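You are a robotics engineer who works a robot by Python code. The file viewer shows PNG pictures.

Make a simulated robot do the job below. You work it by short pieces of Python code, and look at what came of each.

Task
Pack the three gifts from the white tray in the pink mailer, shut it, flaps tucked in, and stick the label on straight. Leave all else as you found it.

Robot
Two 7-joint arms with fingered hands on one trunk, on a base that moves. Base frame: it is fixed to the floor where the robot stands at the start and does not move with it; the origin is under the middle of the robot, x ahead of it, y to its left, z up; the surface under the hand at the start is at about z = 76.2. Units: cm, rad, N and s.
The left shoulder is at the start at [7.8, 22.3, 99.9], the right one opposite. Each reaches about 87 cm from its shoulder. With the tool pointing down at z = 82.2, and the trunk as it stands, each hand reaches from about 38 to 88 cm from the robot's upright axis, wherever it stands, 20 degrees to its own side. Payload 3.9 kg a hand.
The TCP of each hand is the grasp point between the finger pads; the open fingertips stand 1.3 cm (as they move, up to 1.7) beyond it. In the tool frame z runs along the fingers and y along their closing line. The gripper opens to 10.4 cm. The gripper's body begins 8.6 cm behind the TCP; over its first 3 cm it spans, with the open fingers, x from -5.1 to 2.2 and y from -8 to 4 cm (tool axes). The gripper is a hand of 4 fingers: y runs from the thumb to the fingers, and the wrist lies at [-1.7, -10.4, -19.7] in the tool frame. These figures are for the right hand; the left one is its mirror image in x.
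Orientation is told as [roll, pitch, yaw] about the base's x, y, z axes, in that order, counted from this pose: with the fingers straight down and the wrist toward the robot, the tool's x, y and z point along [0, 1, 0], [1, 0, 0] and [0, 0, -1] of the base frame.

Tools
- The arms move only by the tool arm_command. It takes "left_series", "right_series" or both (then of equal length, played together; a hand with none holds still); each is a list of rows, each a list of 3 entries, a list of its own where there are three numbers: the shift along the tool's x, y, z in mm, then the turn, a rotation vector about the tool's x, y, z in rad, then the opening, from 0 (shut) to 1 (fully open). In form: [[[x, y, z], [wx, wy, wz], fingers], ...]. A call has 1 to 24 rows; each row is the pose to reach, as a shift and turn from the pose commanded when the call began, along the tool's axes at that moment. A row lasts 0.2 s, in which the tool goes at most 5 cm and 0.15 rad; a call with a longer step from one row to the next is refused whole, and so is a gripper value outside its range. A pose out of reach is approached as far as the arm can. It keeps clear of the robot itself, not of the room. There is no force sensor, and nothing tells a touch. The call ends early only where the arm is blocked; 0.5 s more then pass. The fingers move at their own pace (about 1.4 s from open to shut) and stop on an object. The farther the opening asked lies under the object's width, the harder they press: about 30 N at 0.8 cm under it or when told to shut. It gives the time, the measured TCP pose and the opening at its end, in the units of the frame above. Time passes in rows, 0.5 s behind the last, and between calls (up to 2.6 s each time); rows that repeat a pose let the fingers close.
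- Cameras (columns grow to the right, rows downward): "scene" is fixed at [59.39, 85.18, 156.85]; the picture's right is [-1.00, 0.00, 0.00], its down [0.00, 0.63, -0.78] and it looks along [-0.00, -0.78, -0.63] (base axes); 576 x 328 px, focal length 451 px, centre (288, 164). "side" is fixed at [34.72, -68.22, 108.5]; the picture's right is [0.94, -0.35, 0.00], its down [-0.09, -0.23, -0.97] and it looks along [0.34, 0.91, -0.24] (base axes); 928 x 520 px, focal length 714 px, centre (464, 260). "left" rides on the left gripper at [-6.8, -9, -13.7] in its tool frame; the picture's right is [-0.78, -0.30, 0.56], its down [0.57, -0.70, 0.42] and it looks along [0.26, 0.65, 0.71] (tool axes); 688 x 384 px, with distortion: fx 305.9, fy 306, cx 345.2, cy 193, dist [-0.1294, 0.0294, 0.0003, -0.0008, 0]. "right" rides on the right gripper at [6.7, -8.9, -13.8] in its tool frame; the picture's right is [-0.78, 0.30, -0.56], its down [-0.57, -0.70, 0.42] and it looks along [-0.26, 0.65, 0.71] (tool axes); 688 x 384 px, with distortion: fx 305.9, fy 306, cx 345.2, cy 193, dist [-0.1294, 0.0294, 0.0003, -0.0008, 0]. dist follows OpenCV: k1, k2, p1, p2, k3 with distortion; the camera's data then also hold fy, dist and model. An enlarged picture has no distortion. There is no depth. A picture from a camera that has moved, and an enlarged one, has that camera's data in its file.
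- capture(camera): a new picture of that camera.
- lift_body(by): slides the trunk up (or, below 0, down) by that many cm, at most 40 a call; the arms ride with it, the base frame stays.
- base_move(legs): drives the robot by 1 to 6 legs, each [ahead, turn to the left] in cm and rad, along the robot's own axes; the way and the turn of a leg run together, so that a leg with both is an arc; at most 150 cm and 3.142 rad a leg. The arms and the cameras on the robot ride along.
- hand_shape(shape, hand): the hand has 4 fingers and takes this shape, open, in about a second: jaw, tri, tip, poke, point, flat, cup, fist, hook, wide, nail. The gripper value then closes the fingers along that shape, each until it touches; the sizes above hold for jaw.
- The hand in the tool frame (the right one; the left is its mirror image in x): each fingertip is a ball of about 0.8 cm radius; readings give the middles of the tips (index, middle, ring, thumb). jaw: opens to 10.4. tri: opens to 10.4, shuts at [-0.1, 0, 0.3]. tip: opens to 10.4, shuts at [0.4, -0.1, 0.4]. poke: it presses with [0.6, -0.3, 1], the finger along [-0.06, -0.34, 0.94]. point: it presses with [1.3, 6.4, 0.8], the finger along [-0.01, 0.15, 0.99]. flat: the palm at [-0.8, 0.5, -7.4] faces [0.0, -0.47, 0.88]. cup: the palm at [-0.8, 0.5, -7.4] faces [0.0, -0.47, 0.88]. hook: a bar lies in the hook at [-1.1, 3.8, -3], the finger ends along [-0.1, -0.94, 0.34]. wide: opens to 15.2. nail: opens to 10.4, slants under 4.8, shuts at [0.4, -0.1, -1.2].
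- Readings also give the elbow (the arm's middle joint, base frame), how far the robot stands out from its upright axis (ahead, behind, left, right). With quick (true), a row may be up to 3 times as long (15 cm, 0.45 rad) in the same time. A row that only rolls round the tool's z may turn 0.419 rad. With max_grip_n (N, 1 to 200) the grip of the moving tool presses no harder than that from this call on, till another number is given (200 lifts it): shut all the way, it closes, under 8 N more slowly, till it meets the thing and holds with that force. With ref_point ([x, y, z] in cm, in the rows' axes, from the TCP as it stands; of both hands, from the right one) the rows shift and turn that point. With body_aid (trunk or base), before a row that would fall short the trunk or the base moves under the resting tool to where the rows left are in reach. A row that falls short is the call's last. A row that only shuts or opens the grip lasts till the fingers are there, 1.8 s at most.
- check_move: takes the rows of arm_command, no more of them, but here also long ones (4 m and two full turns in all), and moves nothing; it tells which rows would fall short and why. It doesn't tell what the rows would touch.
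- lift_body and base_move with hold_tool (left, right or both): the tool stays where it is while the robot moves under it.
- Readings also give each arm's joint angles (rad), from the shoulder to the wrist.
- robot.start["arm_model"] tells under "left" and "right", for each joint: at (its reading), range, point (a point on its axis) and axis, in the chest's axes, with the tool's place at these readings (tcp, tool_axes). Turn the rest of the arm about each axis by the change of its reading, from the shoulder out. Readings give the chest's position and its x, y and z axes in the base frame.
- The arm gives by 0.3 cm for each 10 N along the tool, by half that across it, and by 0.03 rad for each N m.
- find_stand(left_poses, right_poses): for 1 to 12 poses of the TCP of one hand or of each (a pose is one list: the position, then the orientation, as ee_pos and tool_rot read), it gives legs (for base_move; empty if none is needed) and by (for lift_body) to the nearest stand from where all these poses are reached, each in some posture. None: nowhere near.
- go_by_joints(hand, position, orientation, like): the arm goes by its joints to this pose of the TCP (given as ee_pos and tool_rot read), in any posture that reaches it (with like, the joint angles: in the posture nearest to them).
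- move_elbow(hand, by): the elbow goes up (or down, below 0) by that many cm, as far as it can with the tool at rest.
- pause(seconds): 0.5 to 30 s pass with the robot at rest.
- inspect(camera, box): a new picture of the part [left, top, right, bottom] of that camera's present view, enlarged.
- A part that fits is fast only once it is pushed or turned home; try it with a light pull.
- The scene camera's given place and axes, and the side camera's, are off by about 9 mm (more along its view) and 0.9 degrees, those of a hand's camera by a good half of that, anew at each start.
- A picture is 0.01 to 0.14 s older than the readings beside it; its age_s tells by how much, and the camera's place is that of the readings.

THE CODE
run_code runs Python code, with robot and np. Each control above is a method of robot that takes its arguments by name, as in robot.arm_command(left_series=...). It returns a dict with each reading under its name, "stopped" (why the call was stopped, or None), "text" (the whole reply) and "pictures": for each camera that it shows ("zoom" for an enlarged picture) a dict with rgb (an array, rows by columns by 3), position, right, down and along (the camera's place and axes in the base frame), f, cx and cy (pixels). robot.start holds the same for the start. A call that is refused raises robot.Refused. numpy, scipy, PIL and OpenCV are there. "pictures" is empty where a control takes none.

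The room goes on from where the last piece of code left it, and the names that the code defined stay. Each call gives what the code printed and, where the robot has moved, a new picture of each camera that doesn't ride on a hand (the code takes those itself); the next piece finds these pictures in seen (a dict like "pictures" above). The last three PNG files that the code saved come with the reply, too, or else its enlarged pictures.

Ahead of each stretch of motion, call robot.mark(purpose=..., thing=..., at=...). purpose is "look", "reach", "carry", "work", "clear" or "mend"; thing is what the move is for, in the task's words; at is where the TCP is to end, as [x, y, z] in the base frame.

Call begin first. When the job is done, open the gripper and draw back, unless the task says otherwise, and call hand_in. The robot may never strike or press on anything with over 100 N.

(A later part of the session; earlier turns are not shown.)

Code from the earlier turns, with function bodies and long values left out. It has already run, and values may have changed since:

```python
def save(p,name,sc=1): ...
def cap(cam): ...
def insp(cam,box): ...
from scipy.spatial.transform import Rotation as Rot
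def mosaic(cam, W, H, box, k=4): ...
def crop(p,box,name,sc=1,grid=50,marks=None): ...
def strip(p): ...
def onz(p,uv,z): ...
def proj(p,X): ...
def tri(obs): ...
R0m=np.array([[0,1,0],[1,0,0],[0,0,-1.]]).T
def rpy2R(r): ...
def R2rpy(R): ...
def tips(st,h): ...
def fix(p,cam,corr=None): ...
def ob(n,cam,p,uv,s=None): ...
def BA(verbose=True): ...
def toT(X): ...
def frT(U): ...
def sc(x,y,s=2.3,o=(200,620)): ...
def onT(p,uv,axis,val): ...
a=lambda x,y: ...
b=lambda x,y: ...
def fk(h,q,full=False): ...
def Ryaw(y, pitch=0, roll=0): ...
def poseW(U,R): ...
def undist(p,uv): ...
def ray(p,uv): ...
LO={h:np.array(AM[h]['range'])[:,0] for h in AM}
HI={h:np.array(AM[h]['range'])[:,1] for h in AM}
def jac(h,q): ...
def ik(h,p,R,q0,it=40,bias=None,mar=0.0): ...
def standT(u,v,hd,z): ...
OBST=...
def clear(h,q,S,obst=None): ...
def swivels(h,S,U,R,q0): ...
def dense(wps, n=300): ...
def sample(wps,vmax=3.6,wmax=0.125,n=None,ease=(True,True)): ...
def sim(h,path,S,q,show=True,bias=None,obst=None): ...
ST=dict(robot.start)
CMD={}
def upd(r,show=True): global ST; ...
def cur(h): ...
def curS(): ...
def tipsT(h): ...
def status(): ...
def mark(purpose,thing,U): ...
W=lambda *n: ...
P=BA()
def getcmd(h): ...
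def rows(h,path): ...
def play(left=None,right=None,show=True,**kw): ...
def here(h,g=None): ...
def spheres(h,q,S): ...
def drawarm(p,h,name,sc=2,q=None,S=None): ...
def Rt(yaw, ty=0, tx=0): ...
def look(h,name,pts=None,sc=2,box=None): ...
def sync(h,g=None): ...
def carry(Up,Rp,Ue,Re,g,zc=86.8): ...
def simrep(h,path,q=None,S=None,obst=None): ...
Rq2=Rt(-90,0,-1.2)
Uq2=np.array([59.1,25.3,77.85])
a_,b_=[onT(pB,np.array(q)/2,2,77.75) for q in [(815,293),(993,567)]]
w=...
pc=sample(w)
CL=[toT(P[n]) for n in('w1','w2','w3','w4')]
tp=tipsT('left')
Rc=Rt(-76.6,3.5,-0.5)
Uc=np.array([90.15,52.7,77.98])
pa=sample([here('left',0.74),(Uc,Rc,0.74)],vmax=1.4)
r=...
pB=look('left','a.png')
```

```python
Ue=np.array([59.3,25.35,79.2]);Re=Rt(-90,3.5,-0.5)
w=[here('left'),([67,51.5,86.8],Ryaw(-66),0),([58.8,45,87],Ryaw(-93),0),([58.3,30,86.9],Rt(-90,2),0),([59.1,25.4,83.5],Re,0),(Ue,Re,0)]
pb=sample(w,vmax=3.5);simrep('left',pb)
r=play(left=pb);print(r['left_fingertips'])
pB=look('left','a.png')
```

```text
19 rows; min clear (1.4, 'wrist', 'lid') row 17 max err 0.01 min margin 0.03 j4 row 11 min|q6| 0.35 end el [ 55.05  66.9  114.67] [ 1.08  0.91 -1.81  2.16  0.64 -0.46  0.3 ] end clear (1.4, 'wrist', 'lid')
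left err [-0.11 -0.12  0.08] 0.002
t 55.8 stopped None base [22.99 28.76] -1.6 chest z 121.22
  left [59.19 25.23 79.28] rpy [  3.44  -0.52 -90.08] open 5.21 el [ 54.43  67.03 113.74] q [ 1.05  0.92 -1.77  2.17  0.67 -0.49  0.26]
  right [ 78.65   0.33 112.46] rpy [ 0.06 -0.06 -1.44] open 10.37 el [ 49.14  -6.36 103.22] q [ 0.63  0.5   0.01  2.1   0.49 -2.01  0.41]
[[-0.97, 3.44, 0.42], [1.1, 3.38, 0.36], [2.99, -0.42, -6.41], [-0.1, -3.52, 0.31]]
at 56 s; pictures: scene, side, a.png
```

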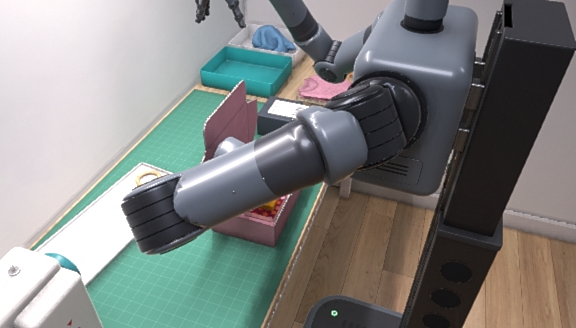

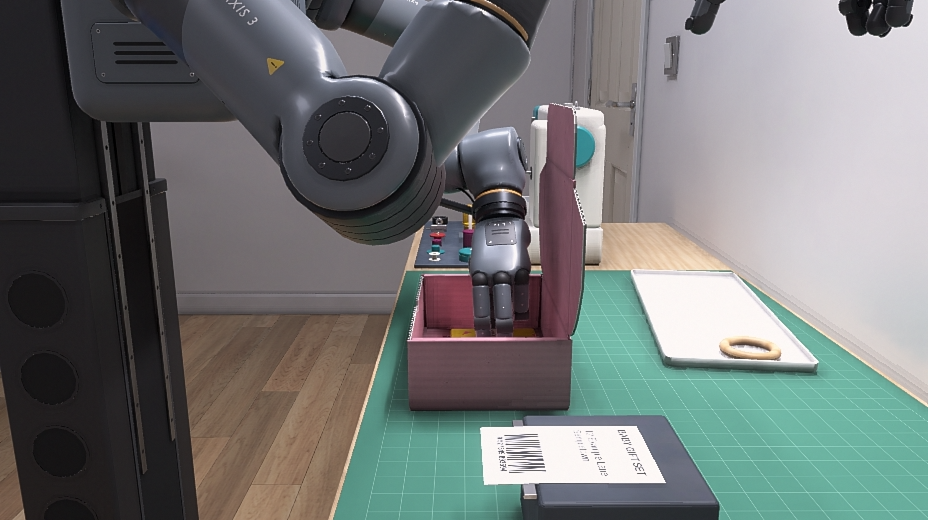

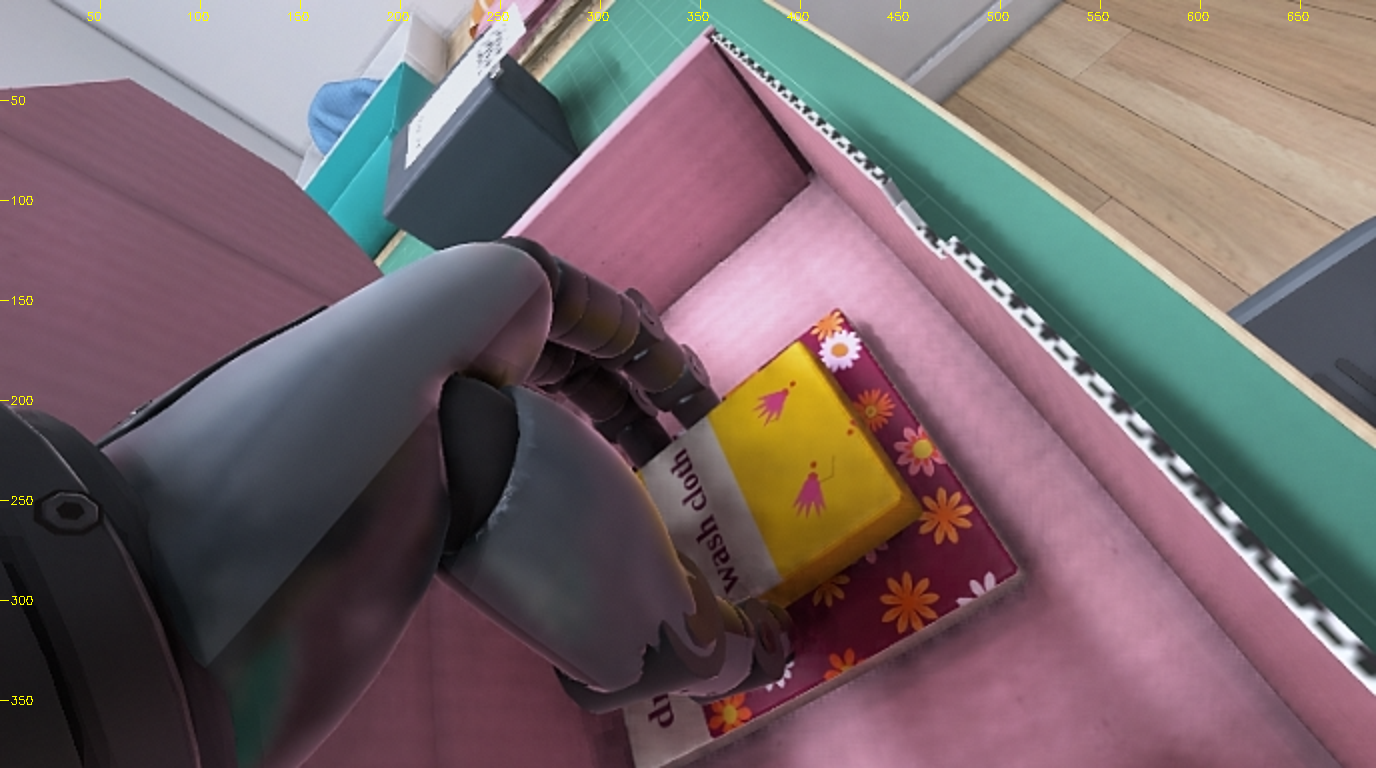

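```python
Ur=np.array([89.95,27.28,77.85])
def ringpath(yaw,ty=0):
    Rr=Rt(yaw,ty,-0.3)
    return Rr,[here('left',0.75),([59.0,25.4,83],Re,0.75),([58.3,31,86.8],Ryaw(-90),0.8),([58.8,45,87],Ryaw(-92),0.8),([67,52.5,87],Ryaw(-58),0.8),([81,48,87],Ryaw(-30),0.8),([88.5,33,85],Rr,0.8),(Ur+[0,0,3],Rr,0.8)]
for yaw,ty in((-22,0),(-25,0),(-25,-5),(-35,0)):
    Rr,w=ringpath(yaw,ty);pc=sample(w);print(yaw,ty);q=simrep('left',pc[3:]+[(Ur,Rr,0)])
```

```text
-22 0
24 rows; min clear (1.8, 'wrist', 'lid') row 0 max err 0.01 min margin 0.04 j4 row 3 min|q6| 0.21 end el [ 59.52  55.89 113.09] [ 1.2   0.52 -1.72  1.25  0.68 -0.59  1.24] end clear (1.9, 'fore', 'flaps2')
-25 0
24 rows; min clear (1.8, 'wrist', 'lid') row 0 max err 0.01 min margin 0.04 j4 row 2 min|q6| 0.22 end el [ 59.6   55.98 113.38] [ 1.21  0.53 -1.73  1.25  0.72 -0.55  1.18] end clear (2.2, 'fore', 'flaps2')
-25 -5
24 rows; min clear (1.8, 'wrist', 'lid') row 0 max err 0.01 min margin 0.04 j4 row 2 min|q6| 0.22 end el [ 59.51  56.53 113.49] [ 1.21  0.54 -1.73  1.25  0.8  -0.46  1.15] end clear (2.8, 'fore', 'flaps2')
-35 0
24 rows; min clear (1.8, 'wrist', 'lid') row 0 max err 0.01 min margin 0.04 j4 row 2 min|q6| 0.22 end el [ 60.04  55.82 114.66] [ 1.26  0.53 -1.8   1.24  0.88 -0.4   0.95] end clear (3.4, 'fore', 'flaps2')
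at 56 s; pictures: none, as the robot has not moved
```

```python
mark('clear','wash cloth gift',[59,25.4,83])
r=play(left=[here('left',0.75)],show=False)
mark('reach','wooden ring gift',Ur)
Rr,w=ringpath(-24,-2);pc=sample(w,vmax=4.0,wmax=0.135);print(len(pc))
r=play(left=pc);print(r['left_fingertips'],tipsT('left'),clear('left',np.array(ST['left_joint angles']),curS()))
tp=tipsT('left');RG=[Ur*[1,1,0]+[3.55*np.cos(t),3.55*np.sin(t),77.22] for t in np.arange(0,6.28,0.5)]
pB=look('left','a.png',RG+list(tp)+[[t[0],t[1],76.65] for t in tp])
p2=look('side','b.png',RG+list(tp),1.5,[640,250,840,380])
```

```text
24
left err [ 0.04 -0.06  0.02] 0.007
t 62.8 stopped None base [22.99 28.76] -1.6 chest z 121.52
  left [89.99 27.22 80.87] rpy [ -1.78  -0.23 -24.3 ] open 8.16 el [ 59.83  57.29 114.17] q [ 1.21  0.58 -1.64  1.33  0.77 -0.6   1.12]
  right [ 78.69   0.31 112.44] rpy [ 0.06 -0.06 -1.44] open 10.37 el [ 49.4   -6.06 102.97] q [ 0.62  0.5   0.01  2.1   0.48 -2.    0.41]
[[-1.09, 4.9, 0.45], [1.16, 4.94, 0.5], [3.04, -0.69, -5.4], [0.02, -5.04, 0.3]] [[94.   24.19 80.47]
 [94.96 26.22 80.35]
 [90.66 30.43 86.17]
 [85.4  29.3  80.55]] (3.1, 'fore', 'lid')
at 63 s; pictures: scene, side, a.png, b.png
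```

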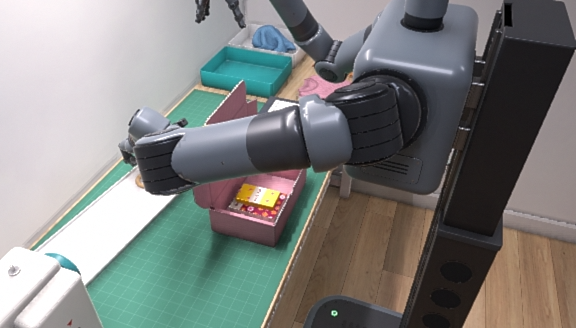

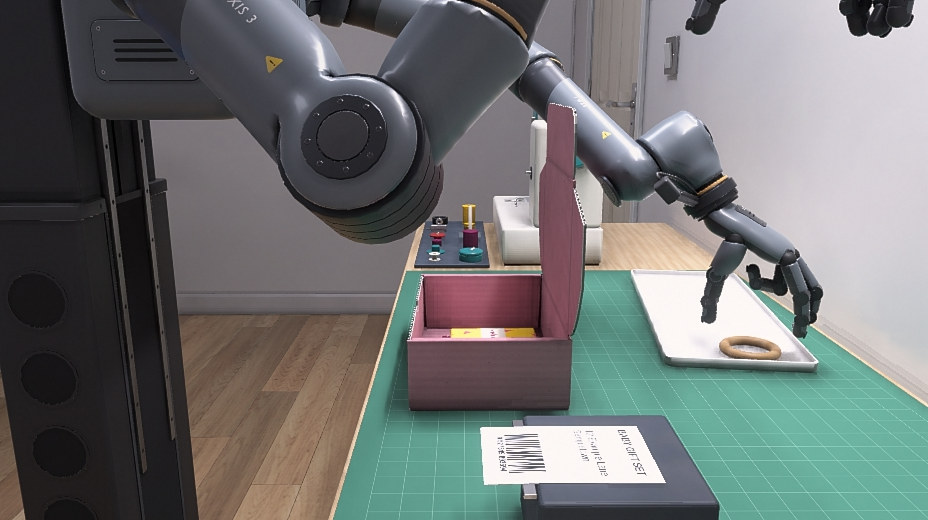

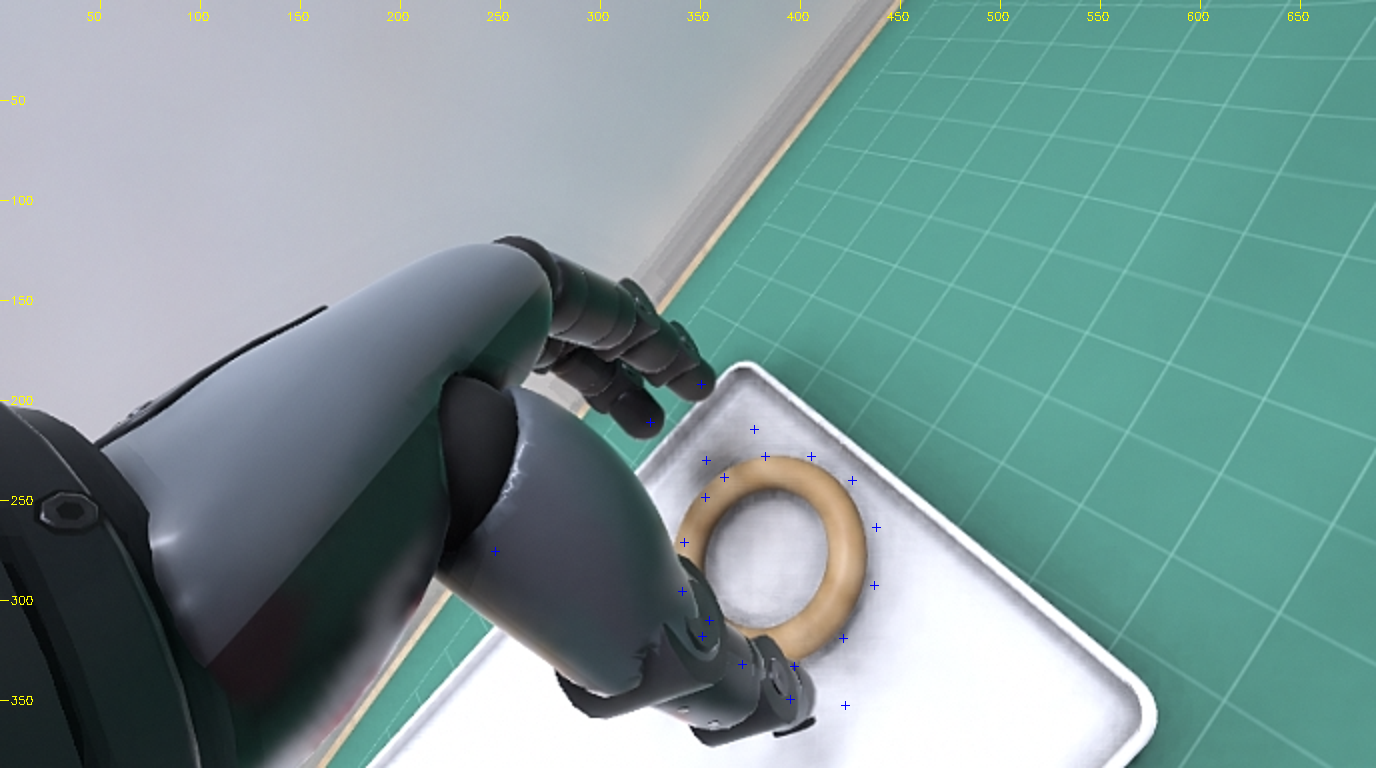

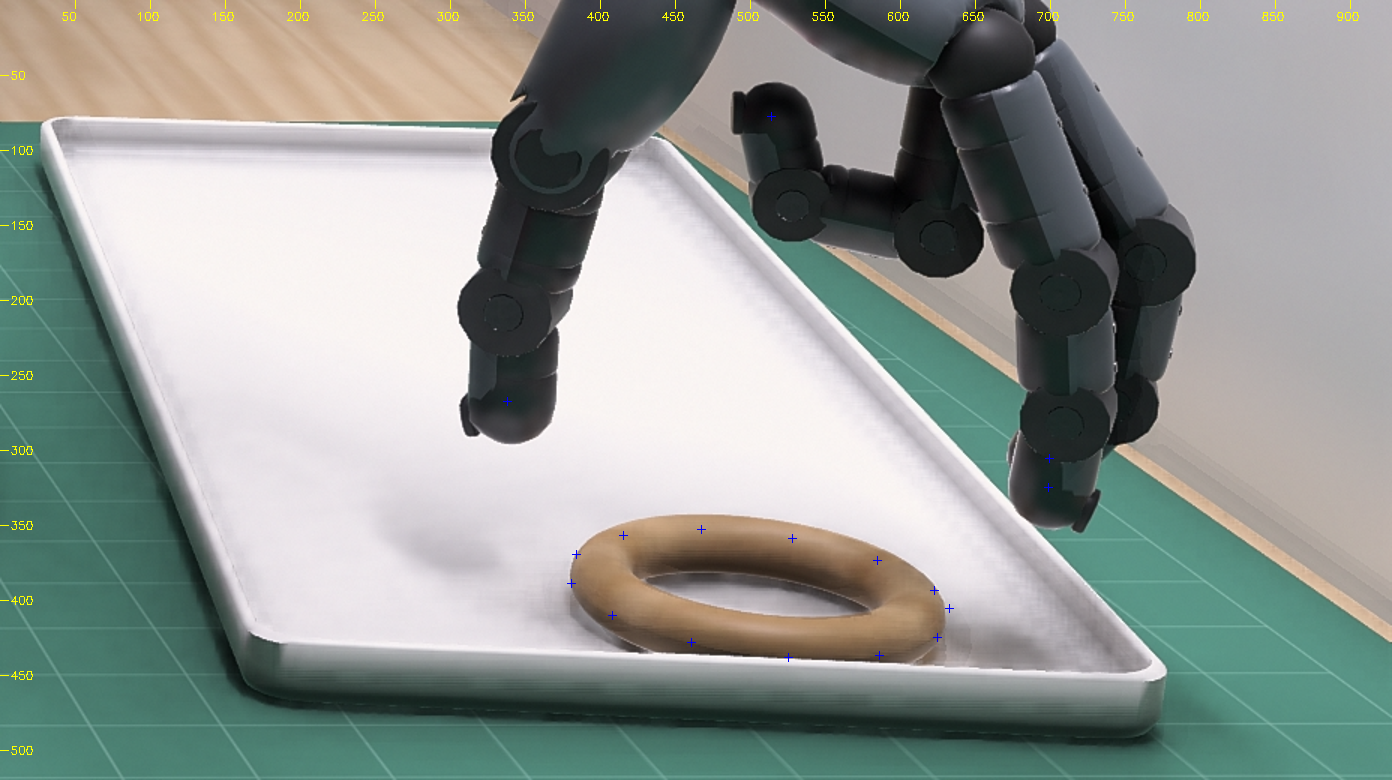

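```python
sync('left');Rr=Rt(-24,-0.5,-0.8);Ur=np.array([89.95,27.55,77.85])
pa=sample([here('left',0.8),(Ur,Rr,0.8)],vmax=1.3)
r=play(left=pa+[(Ur,Rr,0.0)],max_grip_n=5);print(r['left_fingertips'],tipsT('left'))
p2=look('side','b.png',list(tipsT('left')),1.5,[690,290,830,380])
```

```text
left err [ 0.04 -0.14 -0.06] 0.002
t 65.4 stopped None base [23.   28.76] -1.6 chest z 121.52
  left [89.99 27.41 77.79] rpy [ -0.57  -0.69 -23.96] open 6.32 el [ 58.83  56.27 112.12] q [ 1.15  0.53 -1.65  1.25  0.68 -0.58  1.15]
  right [ 78.68   0.32 112.44] rpy [ 0.06 -0.06 -1.44] open 10.37 el [ 49.4   -6.06 102.97] q [ 0.62  0.5   0.01  2.1   0.48 -2.    0.41]
[[-1.03, 4.03, 0.36], [1.05, 3.99, 0.41], [2.98, -0.7, -5.83], [0.06, -4.02, 0.38]] [[93.26 24.83 77.49]
 [94.06 26.74 77.42]
 [90.52 30.5  83.58]
 [86.34 29.09 77.36]]
at 65 s; pictures: scene, side, b.png
```

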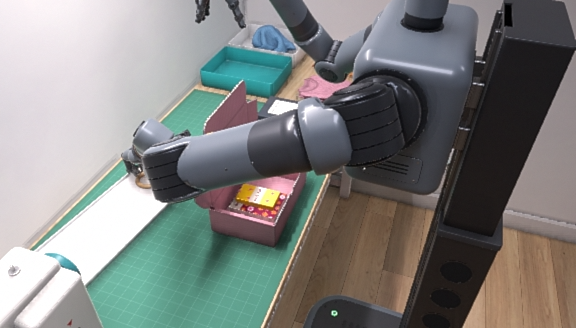

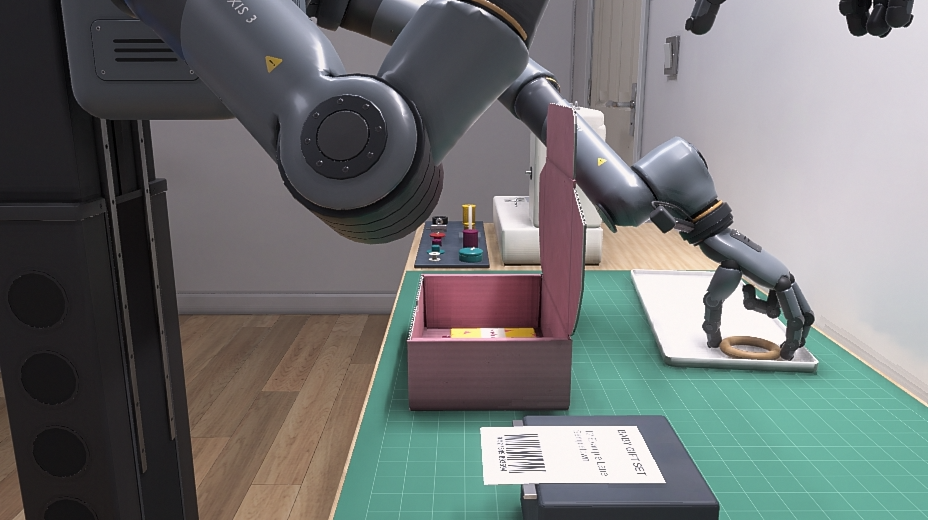

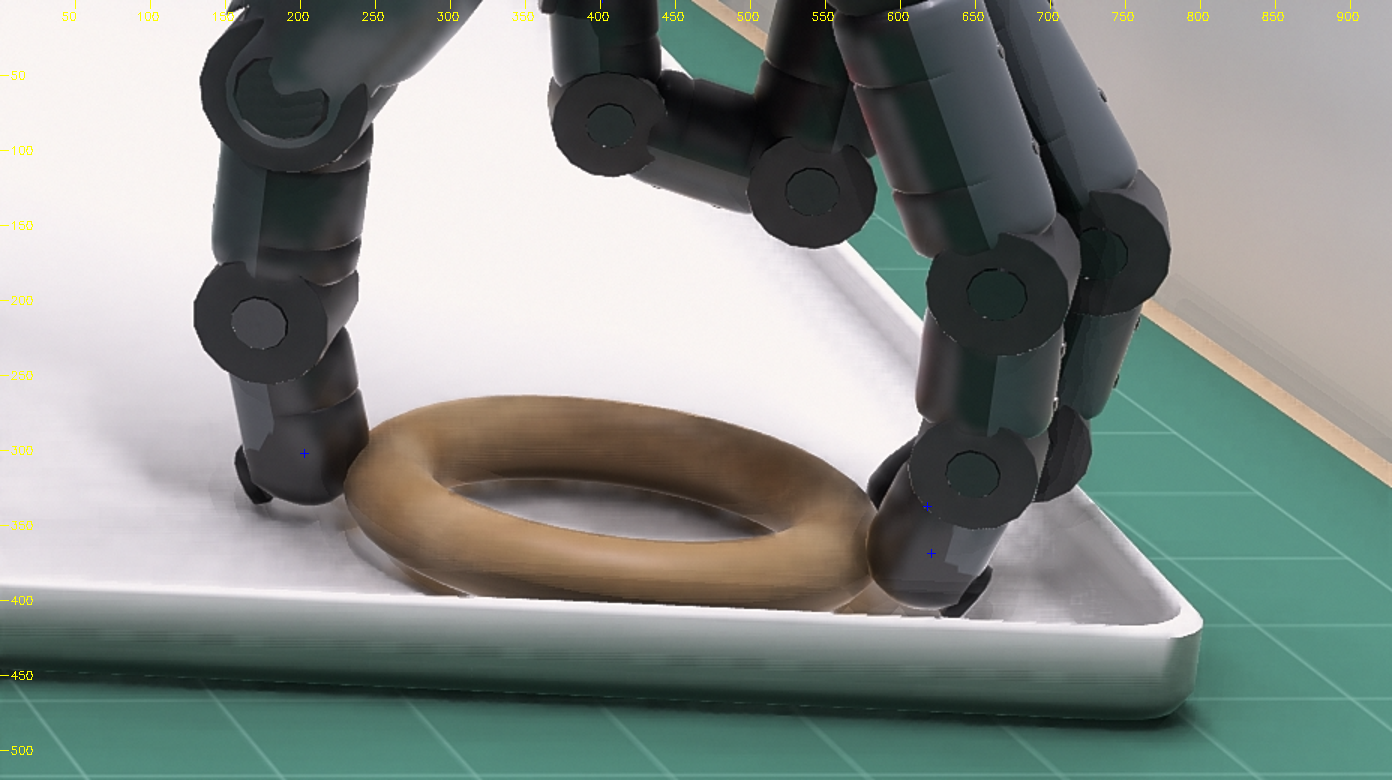

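```python
mark('carry','wooden ring gift',[59.2,25.3,80.5])
pb=sample([(Ur,Rr,0),(Ur+[-0.1,0.3,2.0],Rr,0),([88,34,82.5],Rt(-26,0),0),([81,48,85],Ryaw(-30),0)],vmax=3.0)
simrep('left',pb)
r=play(left=pb);print(r['left_fingertips'])
pB=look('left','a.png')
```

```text
11 rows; min clear (2.0, 'fore', 'flaps2') row 0 max err 0.01 min margin 0.58 j4 row 10 min|q6| 0.42 end el [ 49.17  73.88 122.11] [ 1.14  1.32 -1.71  1.93  0.71 -0.42  0.94] end clear (3.8, 'cam', 'flaps')
left err [-0.04  0.   -0.05] 0.007
t 67.9 stopped None base [23.   28.76] -1.6 chest z 121.66
  left [80.96 48.   84.95] rpy [ -0.17  -0.11 -29.69] open 6.32 el [ 48.98  73.87 121.82] q [ 1.13  1.31 -1.7   1.93  0.7  -0.42  0.95]
  right [ 78.67   0.35 112.46] rpy [ 0.06 -0.06 -1.44] open 10.37 el [ 49.17  -6.12 103.18] q [ 0.61  0.5   0.    2.1   0.48 -2.    0.41]
[[-1.03, 4.03, 0.36], [1.05, 3.99, 0.41], [3.07, -0.56, -6.16], [0.06, -4.02, 0.38]]
at 68 s; pictures: scene, side, a.png
```

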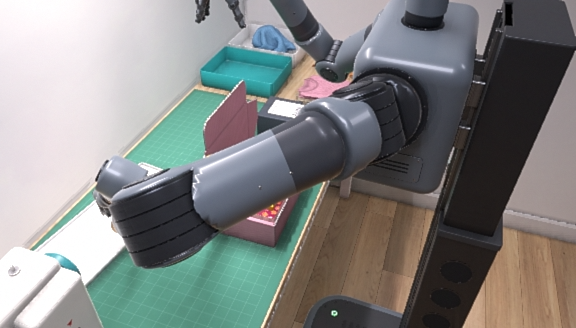

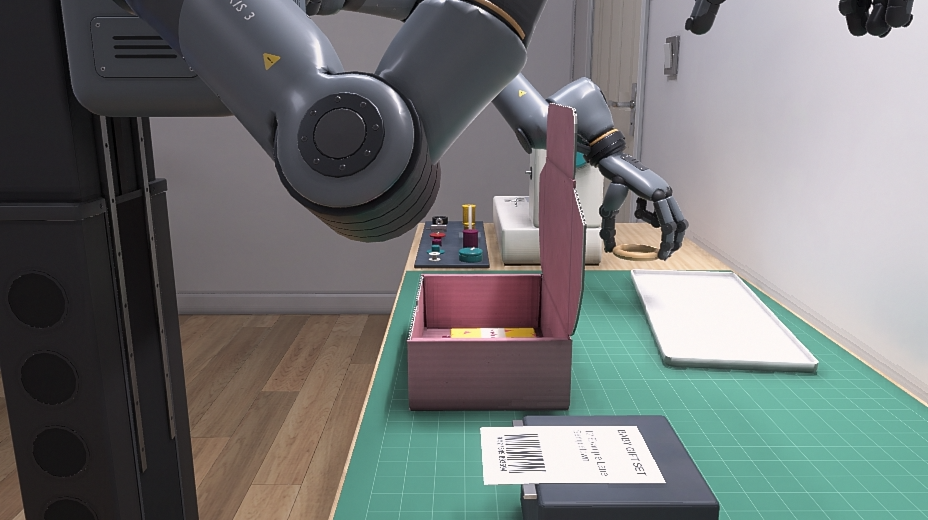

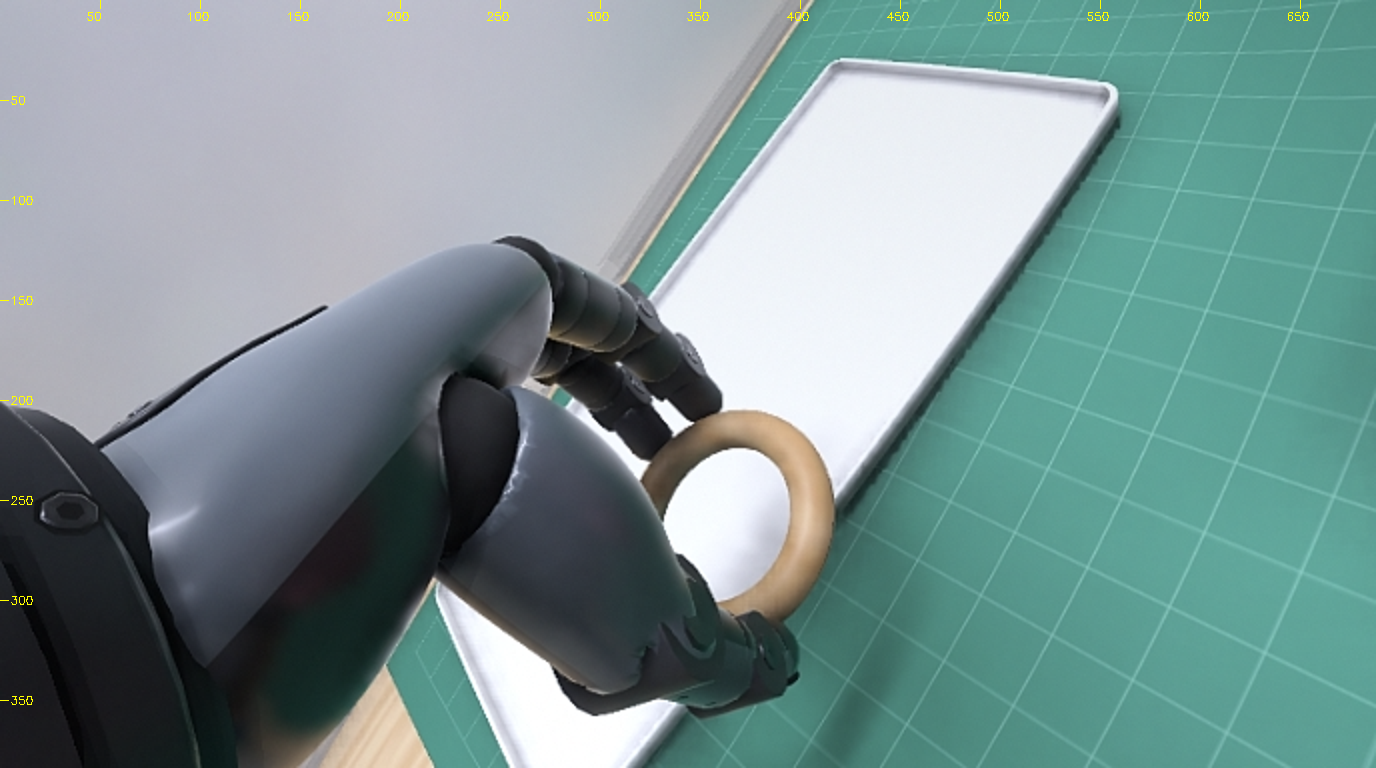

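```python
Ue=np.array([59.0,25.3,80.45]);Re=Rt(-88,-0.5,-0.8)
w=[here('left'),([67,52.5,87],Ryaw(-60),0),([58.8,45,87],Ryaw(-92),0),([58.3,30,86.9],Rt(-90,0),0),([58.9,25.4,83.8],Re,0),(Ue,Re,0)]
pb=sample(w,vmax=3.5);simrep('left',pb)
r=play(left=pb);print(r['left_fingertips'])
if r['left_opening']>6:
    mark('clear','wooden ring gift',[58.5,25.5,86])
    r=play(left=[here('left',0.82)])
pB=look('left','a.png')
p2=look('side','b.png',None,1.5,[400,250,600,380])
```

```text
19 rows; min clear (0.7, 'wrist', 'lid') row 17 max err 0.01 min margin 0.06 j4 row 11 min|q6| 0.19 end el [ 56.38  66.07 117.69] [ 1.21  0.91 -1.9   2.16  0.69 -0.38  0.41] end clear (0.7, 'wrist', 'lid')
left err [ 0.07 -0.09  0.08] 0.004
t 72.0 stopped None base [22.99 28.76] -1.6 chest z 121.62
  left [59.07 25.21 80.53] rpy [ -0.63  -0.97 -87.96] open 6.25 el [ 55.73  66.84 116.1 ] q [ 1.14  0.93 -1.82  2.17  0.76 -0.43  0.31]
  right [ 78.64   0.41 112.44] rpy [ 0.06 -0.06 -1.44] open 10.37 el [ 48.8   -6.13 103.2 ] q [ 0.62  0.5   0.    2.1   0.48 -2.    0.41]
[[-1.03, 4.03, 0.36], [1.05, 3.99, 0.41], [3.07, -0.56, -6.16], [0.06, -4.02, 0.38]]
left err [ 0.07 -0.03 -0.03] 0.004
t 73.6 stopped None base [23.   28.76] -1.6 chest z 121.61
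  left [59.07 25.27 80.42] rpy [ -0.63  -0.92 -87.84] open 8.49 el [ 55.26  66.64 116.37] q [ 1.13  0.93 -1.82  2.17  0.76 -0.43  0.3 ]
  right [ 78.67   0.39 112.41] rpy [ 0.06 -0.06 -1.44] open 10.37 el [ 48.8   -6.13 103.2 ] q [ 0.62  0.5   0.    2.1   0.48 -2.    0.41]
at 74 s; pictures: scene, side, a.png, b.png
```

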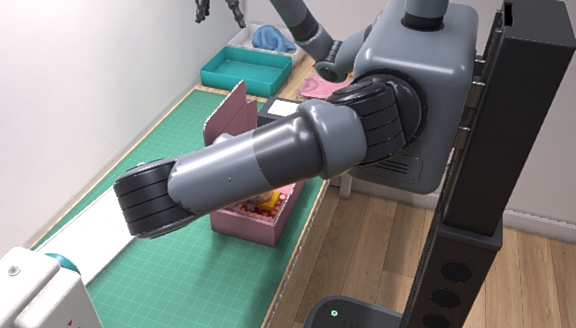

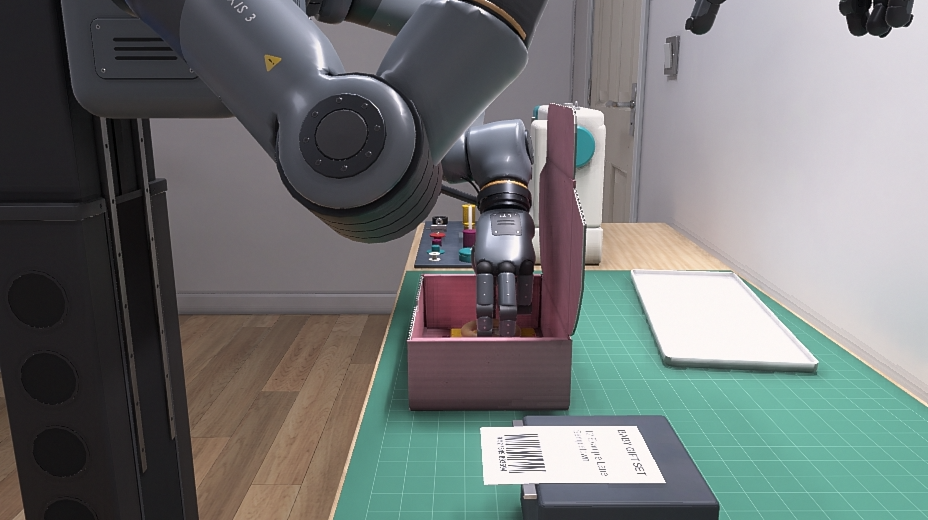

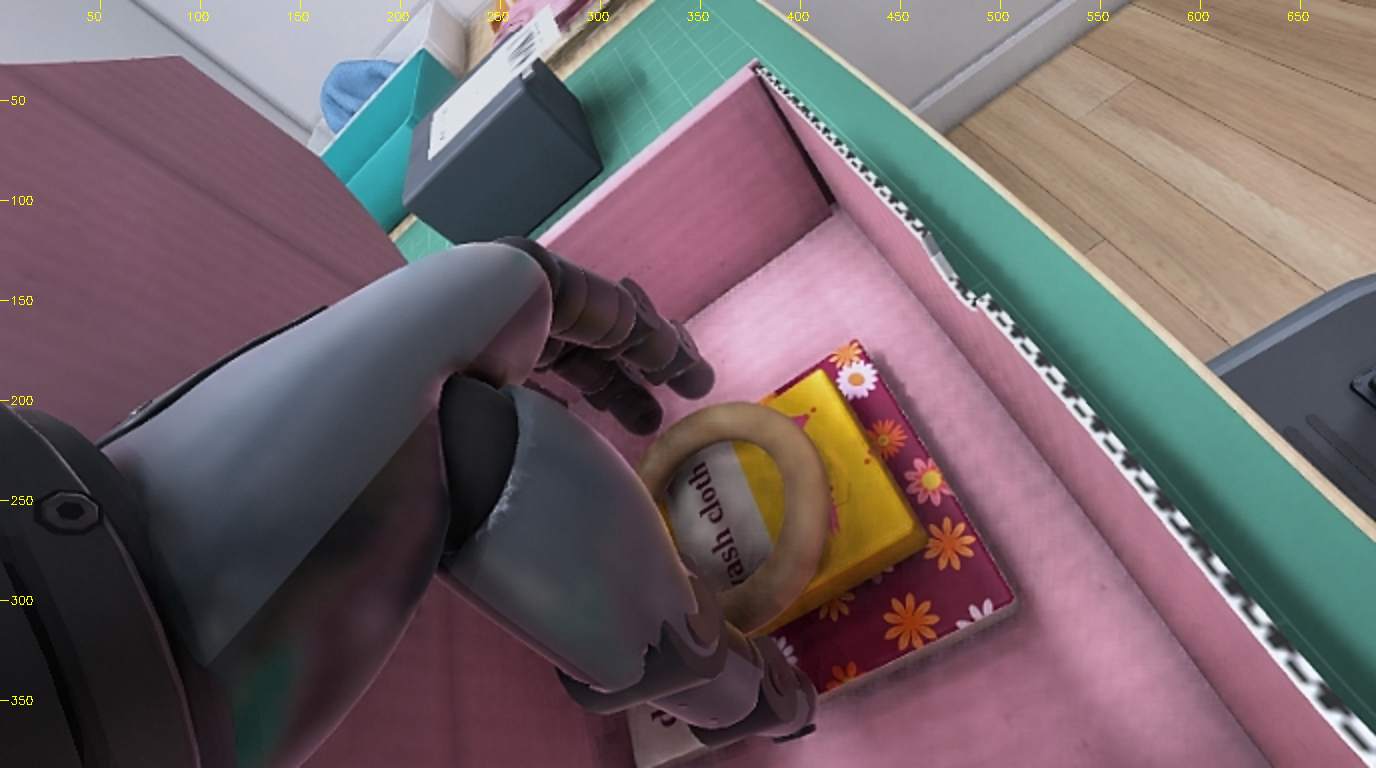

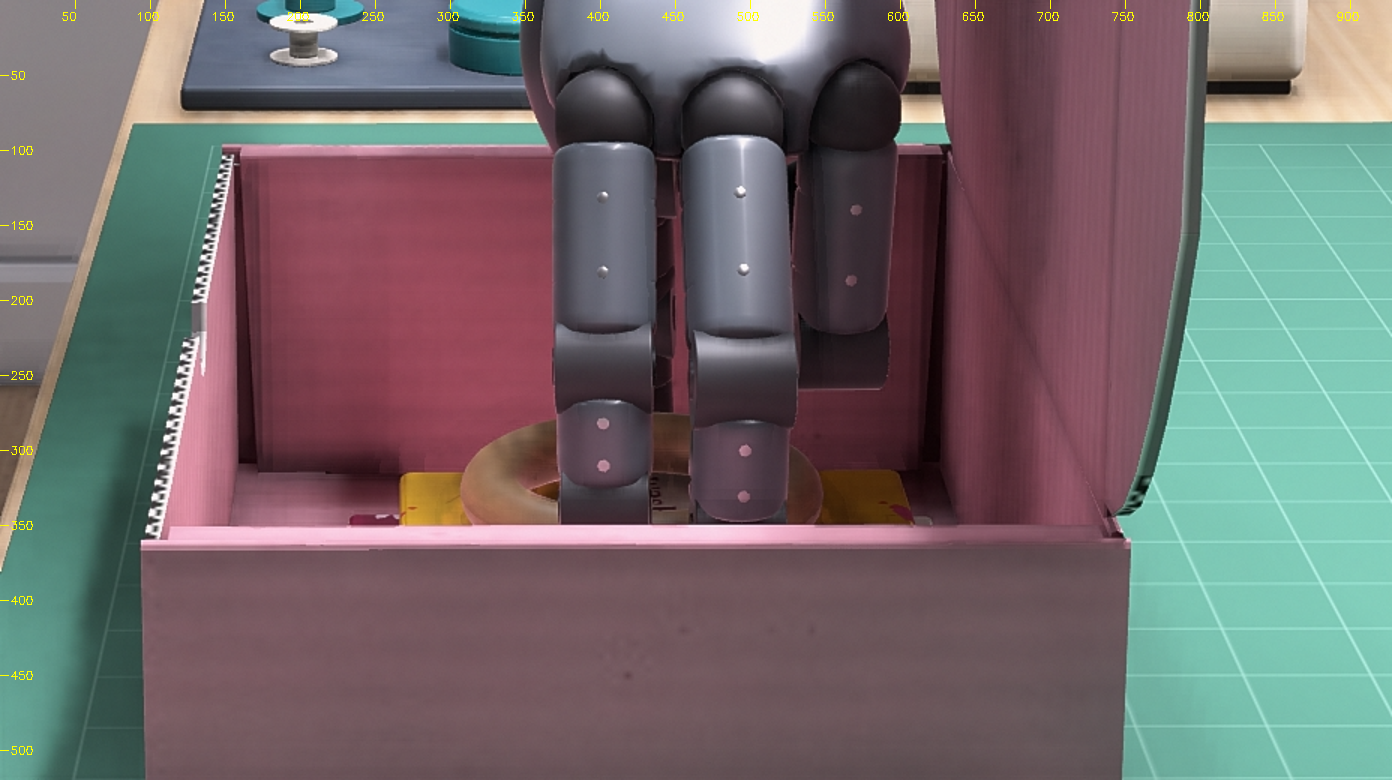

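```python
VC=25.22;HU,HZ=66.15,83.65;LL=15.45;FL=6.5;SV=10.95
def Rp(yaw,pitch,roll=0): # pitch>0 tips the fingers forward along the yaw direction; roll about tool z
    return Rot.from_euler('z',yaw,degrees=True).as_matrix()@Rot.from_euler('y',-pitch,degrees=True).as_matrix()@R0m@Rot.from_euler('z',roll,degrees=True).as_matrix()
def handsph(h,U,R,g,shape='jaw'):
    s=1 if h=='right' else -1;sp=[]
    def L(a,b): return np.array(a)*g+np.array(b)*(1-g)
    def chain(pts,rs,nm):
        for i in range(len(pts)-1):
            for t in (0,0.33,0.66): sp.append((pts[i]*(1-t)+pts[i+1]*t,rs[i] if t==0 else 0.85,nm))
        sp.append((pts[-1],0.8,nm+'_tip'))
    for nm,x0,x1,xc,dz in(('index',1.1,1.15,0.7,0),('middle',-1.15,-1.1,-1.1,0.05),('ring',-3.3,-3.5,-3.0,-0.35)):
        x=x1*g+xc*(1-g)
        if nm=='ring' and shape=='tri': pts=[[x0,3.2,-7.2],[x0,2.6,-3.2],[-3.1,-0.1,-3.7],[-3,-0.6,-6]]
        else: pts=[[x0,3.2,-7.2],np.r_[x,L([6.1,-3.7],[3.9,-3.1])],np.r_[x,L([6.15,-1.6+dz],[2.4,-0.8+dz])],np.r_[x,L([5.97,0.33+dz],[0.8,0.4+dz])]]
        chain([np.array(p,float) for p in pts],[1.1,1.15,1.0],nm)
    chain([np.array([0.5,-1.8,-8.8]),np.r_[0.2,L([-4.3,-4.6],[-3.0,-4.2])],np.r_[0,L([-5.4,-1.7],[-2.1,-1.3])],np.r_[0,L([-6,0.1],[-0.85,0.3])]],[1.7,1.4,1.05],'thumb')
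    for x in(0.4,-2.9):
        for y,z,r in((1.2,-8.8,1.9),(-1.5,-10.5,2.2),(-4,-11.5,2.4)): sp.append((np.array([x,y,z]),r,'palm'))
    sp+=[(np.array([-1.7,-5.6,-13.3]),3.8,'flange'),(np.array([-1.7,-7.1,-15.3]),4.0,'flange'),(np.array([-1.7,-10.4,-19.7]),4.6,'wrist'),(np.array([6.7,-9.3,-14.5]),2.0,'cam')]
    return [(np.array(U)+R@(c*[s,1,1]),r,nm) for c,r,nm in sp]
def lidframe(al):
    a=np.radians(al);return np.array([-np.sin(a),0,np.cos(a)]),np.array([-np.cos(a),0,-np.sin(a)]) # along lid, inner normal
def lidpt(al,s,v,n=0): e,m=lidframe(al);return np.array([HU,v,HZ])+s*e+n*m
def frontpt(al,ph,r,v,n=0): e,m=lidframe(al+ph);return lidpt(al,LL,v)+r*e+n*m
def sidept(al,ph,sg,s,d,n=0):
    e,m=lidframe(al);o=np.array([0,sg,0.]);p=np.radians(ph)
    return lidpt(al,s,VC+sg*SV)+d*(np.cos(p)*o+np.sin(p)*m)+n*(np.cos(p)*m-np.sin(p)*o)
SIDE=[(0.3,0),(0.2,1),(2.3,3.7),(4.5,5.4),(6.9,6.6),(12.6,6.6),(14.6,0.6),(14.6,0)]
from matplotlib.path import Path as MPath
_g=np.array([(s,d) for s in np.arange(0.2,14.7,0.4) for d in np.arange(0.2,6.61,0.4)]);_g=_g[MPath(SIDE).contains_points(_g,radius=-0.05)|MPath(SIDE).contains_points(_g,radius=0.05)]
def boxcloud(al,pf,pl,pr):
    D={}
    vs=np.arange(VC-10.9,VC+10.91,0.4)
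    D['lid']=np.array([lidpt(al,s,0) for s in np.arange(0,LL+.01,0.4)])[:,None,:]+vs[None,:,None]*[0,1,0]
    D['ff']=np.array([frontpt(al,pf,r,0) for r in np.arange(0.1,FL+.01,0.4)])[:,None,:]+vs[None,:,None]*[0,1,0]
    D['lf']=np.array([sidept(al,pl,1,s,d) for s,d in _g]);D['rf']=np.array([sidept(al,pr,-1,s,d) for s,d in _g])
    return {k:v.reshape(-1,3) for k,v in D.items()}
from scipy.spatial import cKDTree
STAT={k:OBST[k] for k in('table','front','wl','wr','back','sew','wheel','wall','disp')};STAT['label']=([56.9,-12.7,83.6],[60,-5.05,83.75]);STAT['acc']=([47,70,76],[68,110,84])
def hclear(sp,cloud=None,stat=STAT,top=3):
    C=np.array([s[0] for s in sp]);r=np.array([s[1] for s in sp]);res=[]
    for n,(a,b) in stat.items():
        d=np.linalg.norm(C-np.clip(C,a,b),axis=1)-r;i=d.argmin();res.append((round(float(d[i]),1),sp[i][2],n))
    for n,X in (cloud or {}).items():
        d=cKDTree(X).query(C)[0]-r-0.15;i=d.argmin();res.append((round(float(d[i]),1),sp[i][2],n))
    return sorted(res)[:top]
def tipoff(h,g,which='index'):
    s=1 if h=='right' else -1;y=5.97*g+0.8*(1-g)
    return np.array({'index':[s*(1.15*g+0.7*(1-g)),y,0.36],'middle':[-s*1.1,y,0.42],'mid2':[0,y,0.4],'thumb':[0,-y,0.2]}[which])
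def at(h,X,R,g,which='index'): return (np.array(X,float)-R@tipoff(h,g,which),R,g)
KEY={'left':{'hold':at('left',lidpt(0,5.5,31.5,1.0),Rp(-35,50),0,'middle'),'lf0':at('left',sidept(0,0,1,6.5,5.0,-1.0),Rp(-70,45),0.9),'lf1':at('left',sidept(0,115,1,6.5,5.0,-1.0),Rp(-75,45),0.9)},
 'right':{'ff0':at('right',frontpt(0,0,5,20,-1.0),Rp(0,20),0.6),'ff1':at('right',frontpt(0,115,5,20,-1.0),Rp(0,20),0.6),'rf0':at('right',sidept(0,0,-1,6.5,5.0,-1.0),Rp(70,45),0.9),'rf1':at('right',sidept(0,115,-1,6.5,5.0,-1.0),Rp(75,45),0.9),
  'tuck':at('right',[49.5,25,85],Rp(0,50),0),'press':at('right',[53,25,85],Rp(0,20),0),'lpick':([57.8,-8.9,83.7],Rp(0,72),0.2),'lput':([53.7,25.2,87],Rp(0,72),0)}}
CL0={'hold':(0,115,0,0),'lf0':(0,95,0,95),'lf1':(0,95,115,95),'ff0':(0,0,0,0),'ff1':(0,115,0,0),'rf0':(0,95,0,0),'rf1':(0,95,0,115),'tuck':(65,102,90,90),'press':(90,90,90,90),'lpick':(90,90,90,90),'lput':(90,90,90,90)}
for h in KEY:
    for n,(U,R,g) in KEY[h].items(): print(n,np.array(U),hclear(handsph(h,U,R,g,'tri' if h=='left' else 'jaw'),boxcloud(*CL0[n])))
for ub,zc in((8,121.6),(12,121.6),(10,114)):
    S=standT(ub,29.1,-1.6,zc);print(ub,zc)
    for h in KEY:
        for n,(U,R,g) in KEY[h].items():
            qs=swivels(h,S,U,R,[0.3,0.6,0,2.0,0.5,-1.0,0.4])
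            if qs:
                mg=[np.min(np.minimum(q-LO[h],HI[h]-q)) for q in qs];i=int(np.argmax(mg))
                print('  ',n,len(qs),'best margin %.2f'%mg[i],S[0]+S[1]@fk(h,qs[i],True)[2][3],qs[i])
            else: print('  ',n,'none')
```

```text
Traceback (most recent call last):
  File "code45", line 30, in <module>
    from matplotlib.path import Path as MPath
ModuleNotFoundError: No module named 'matplotlib'
at 74 s; pictures: none, as the robot has not moved
```

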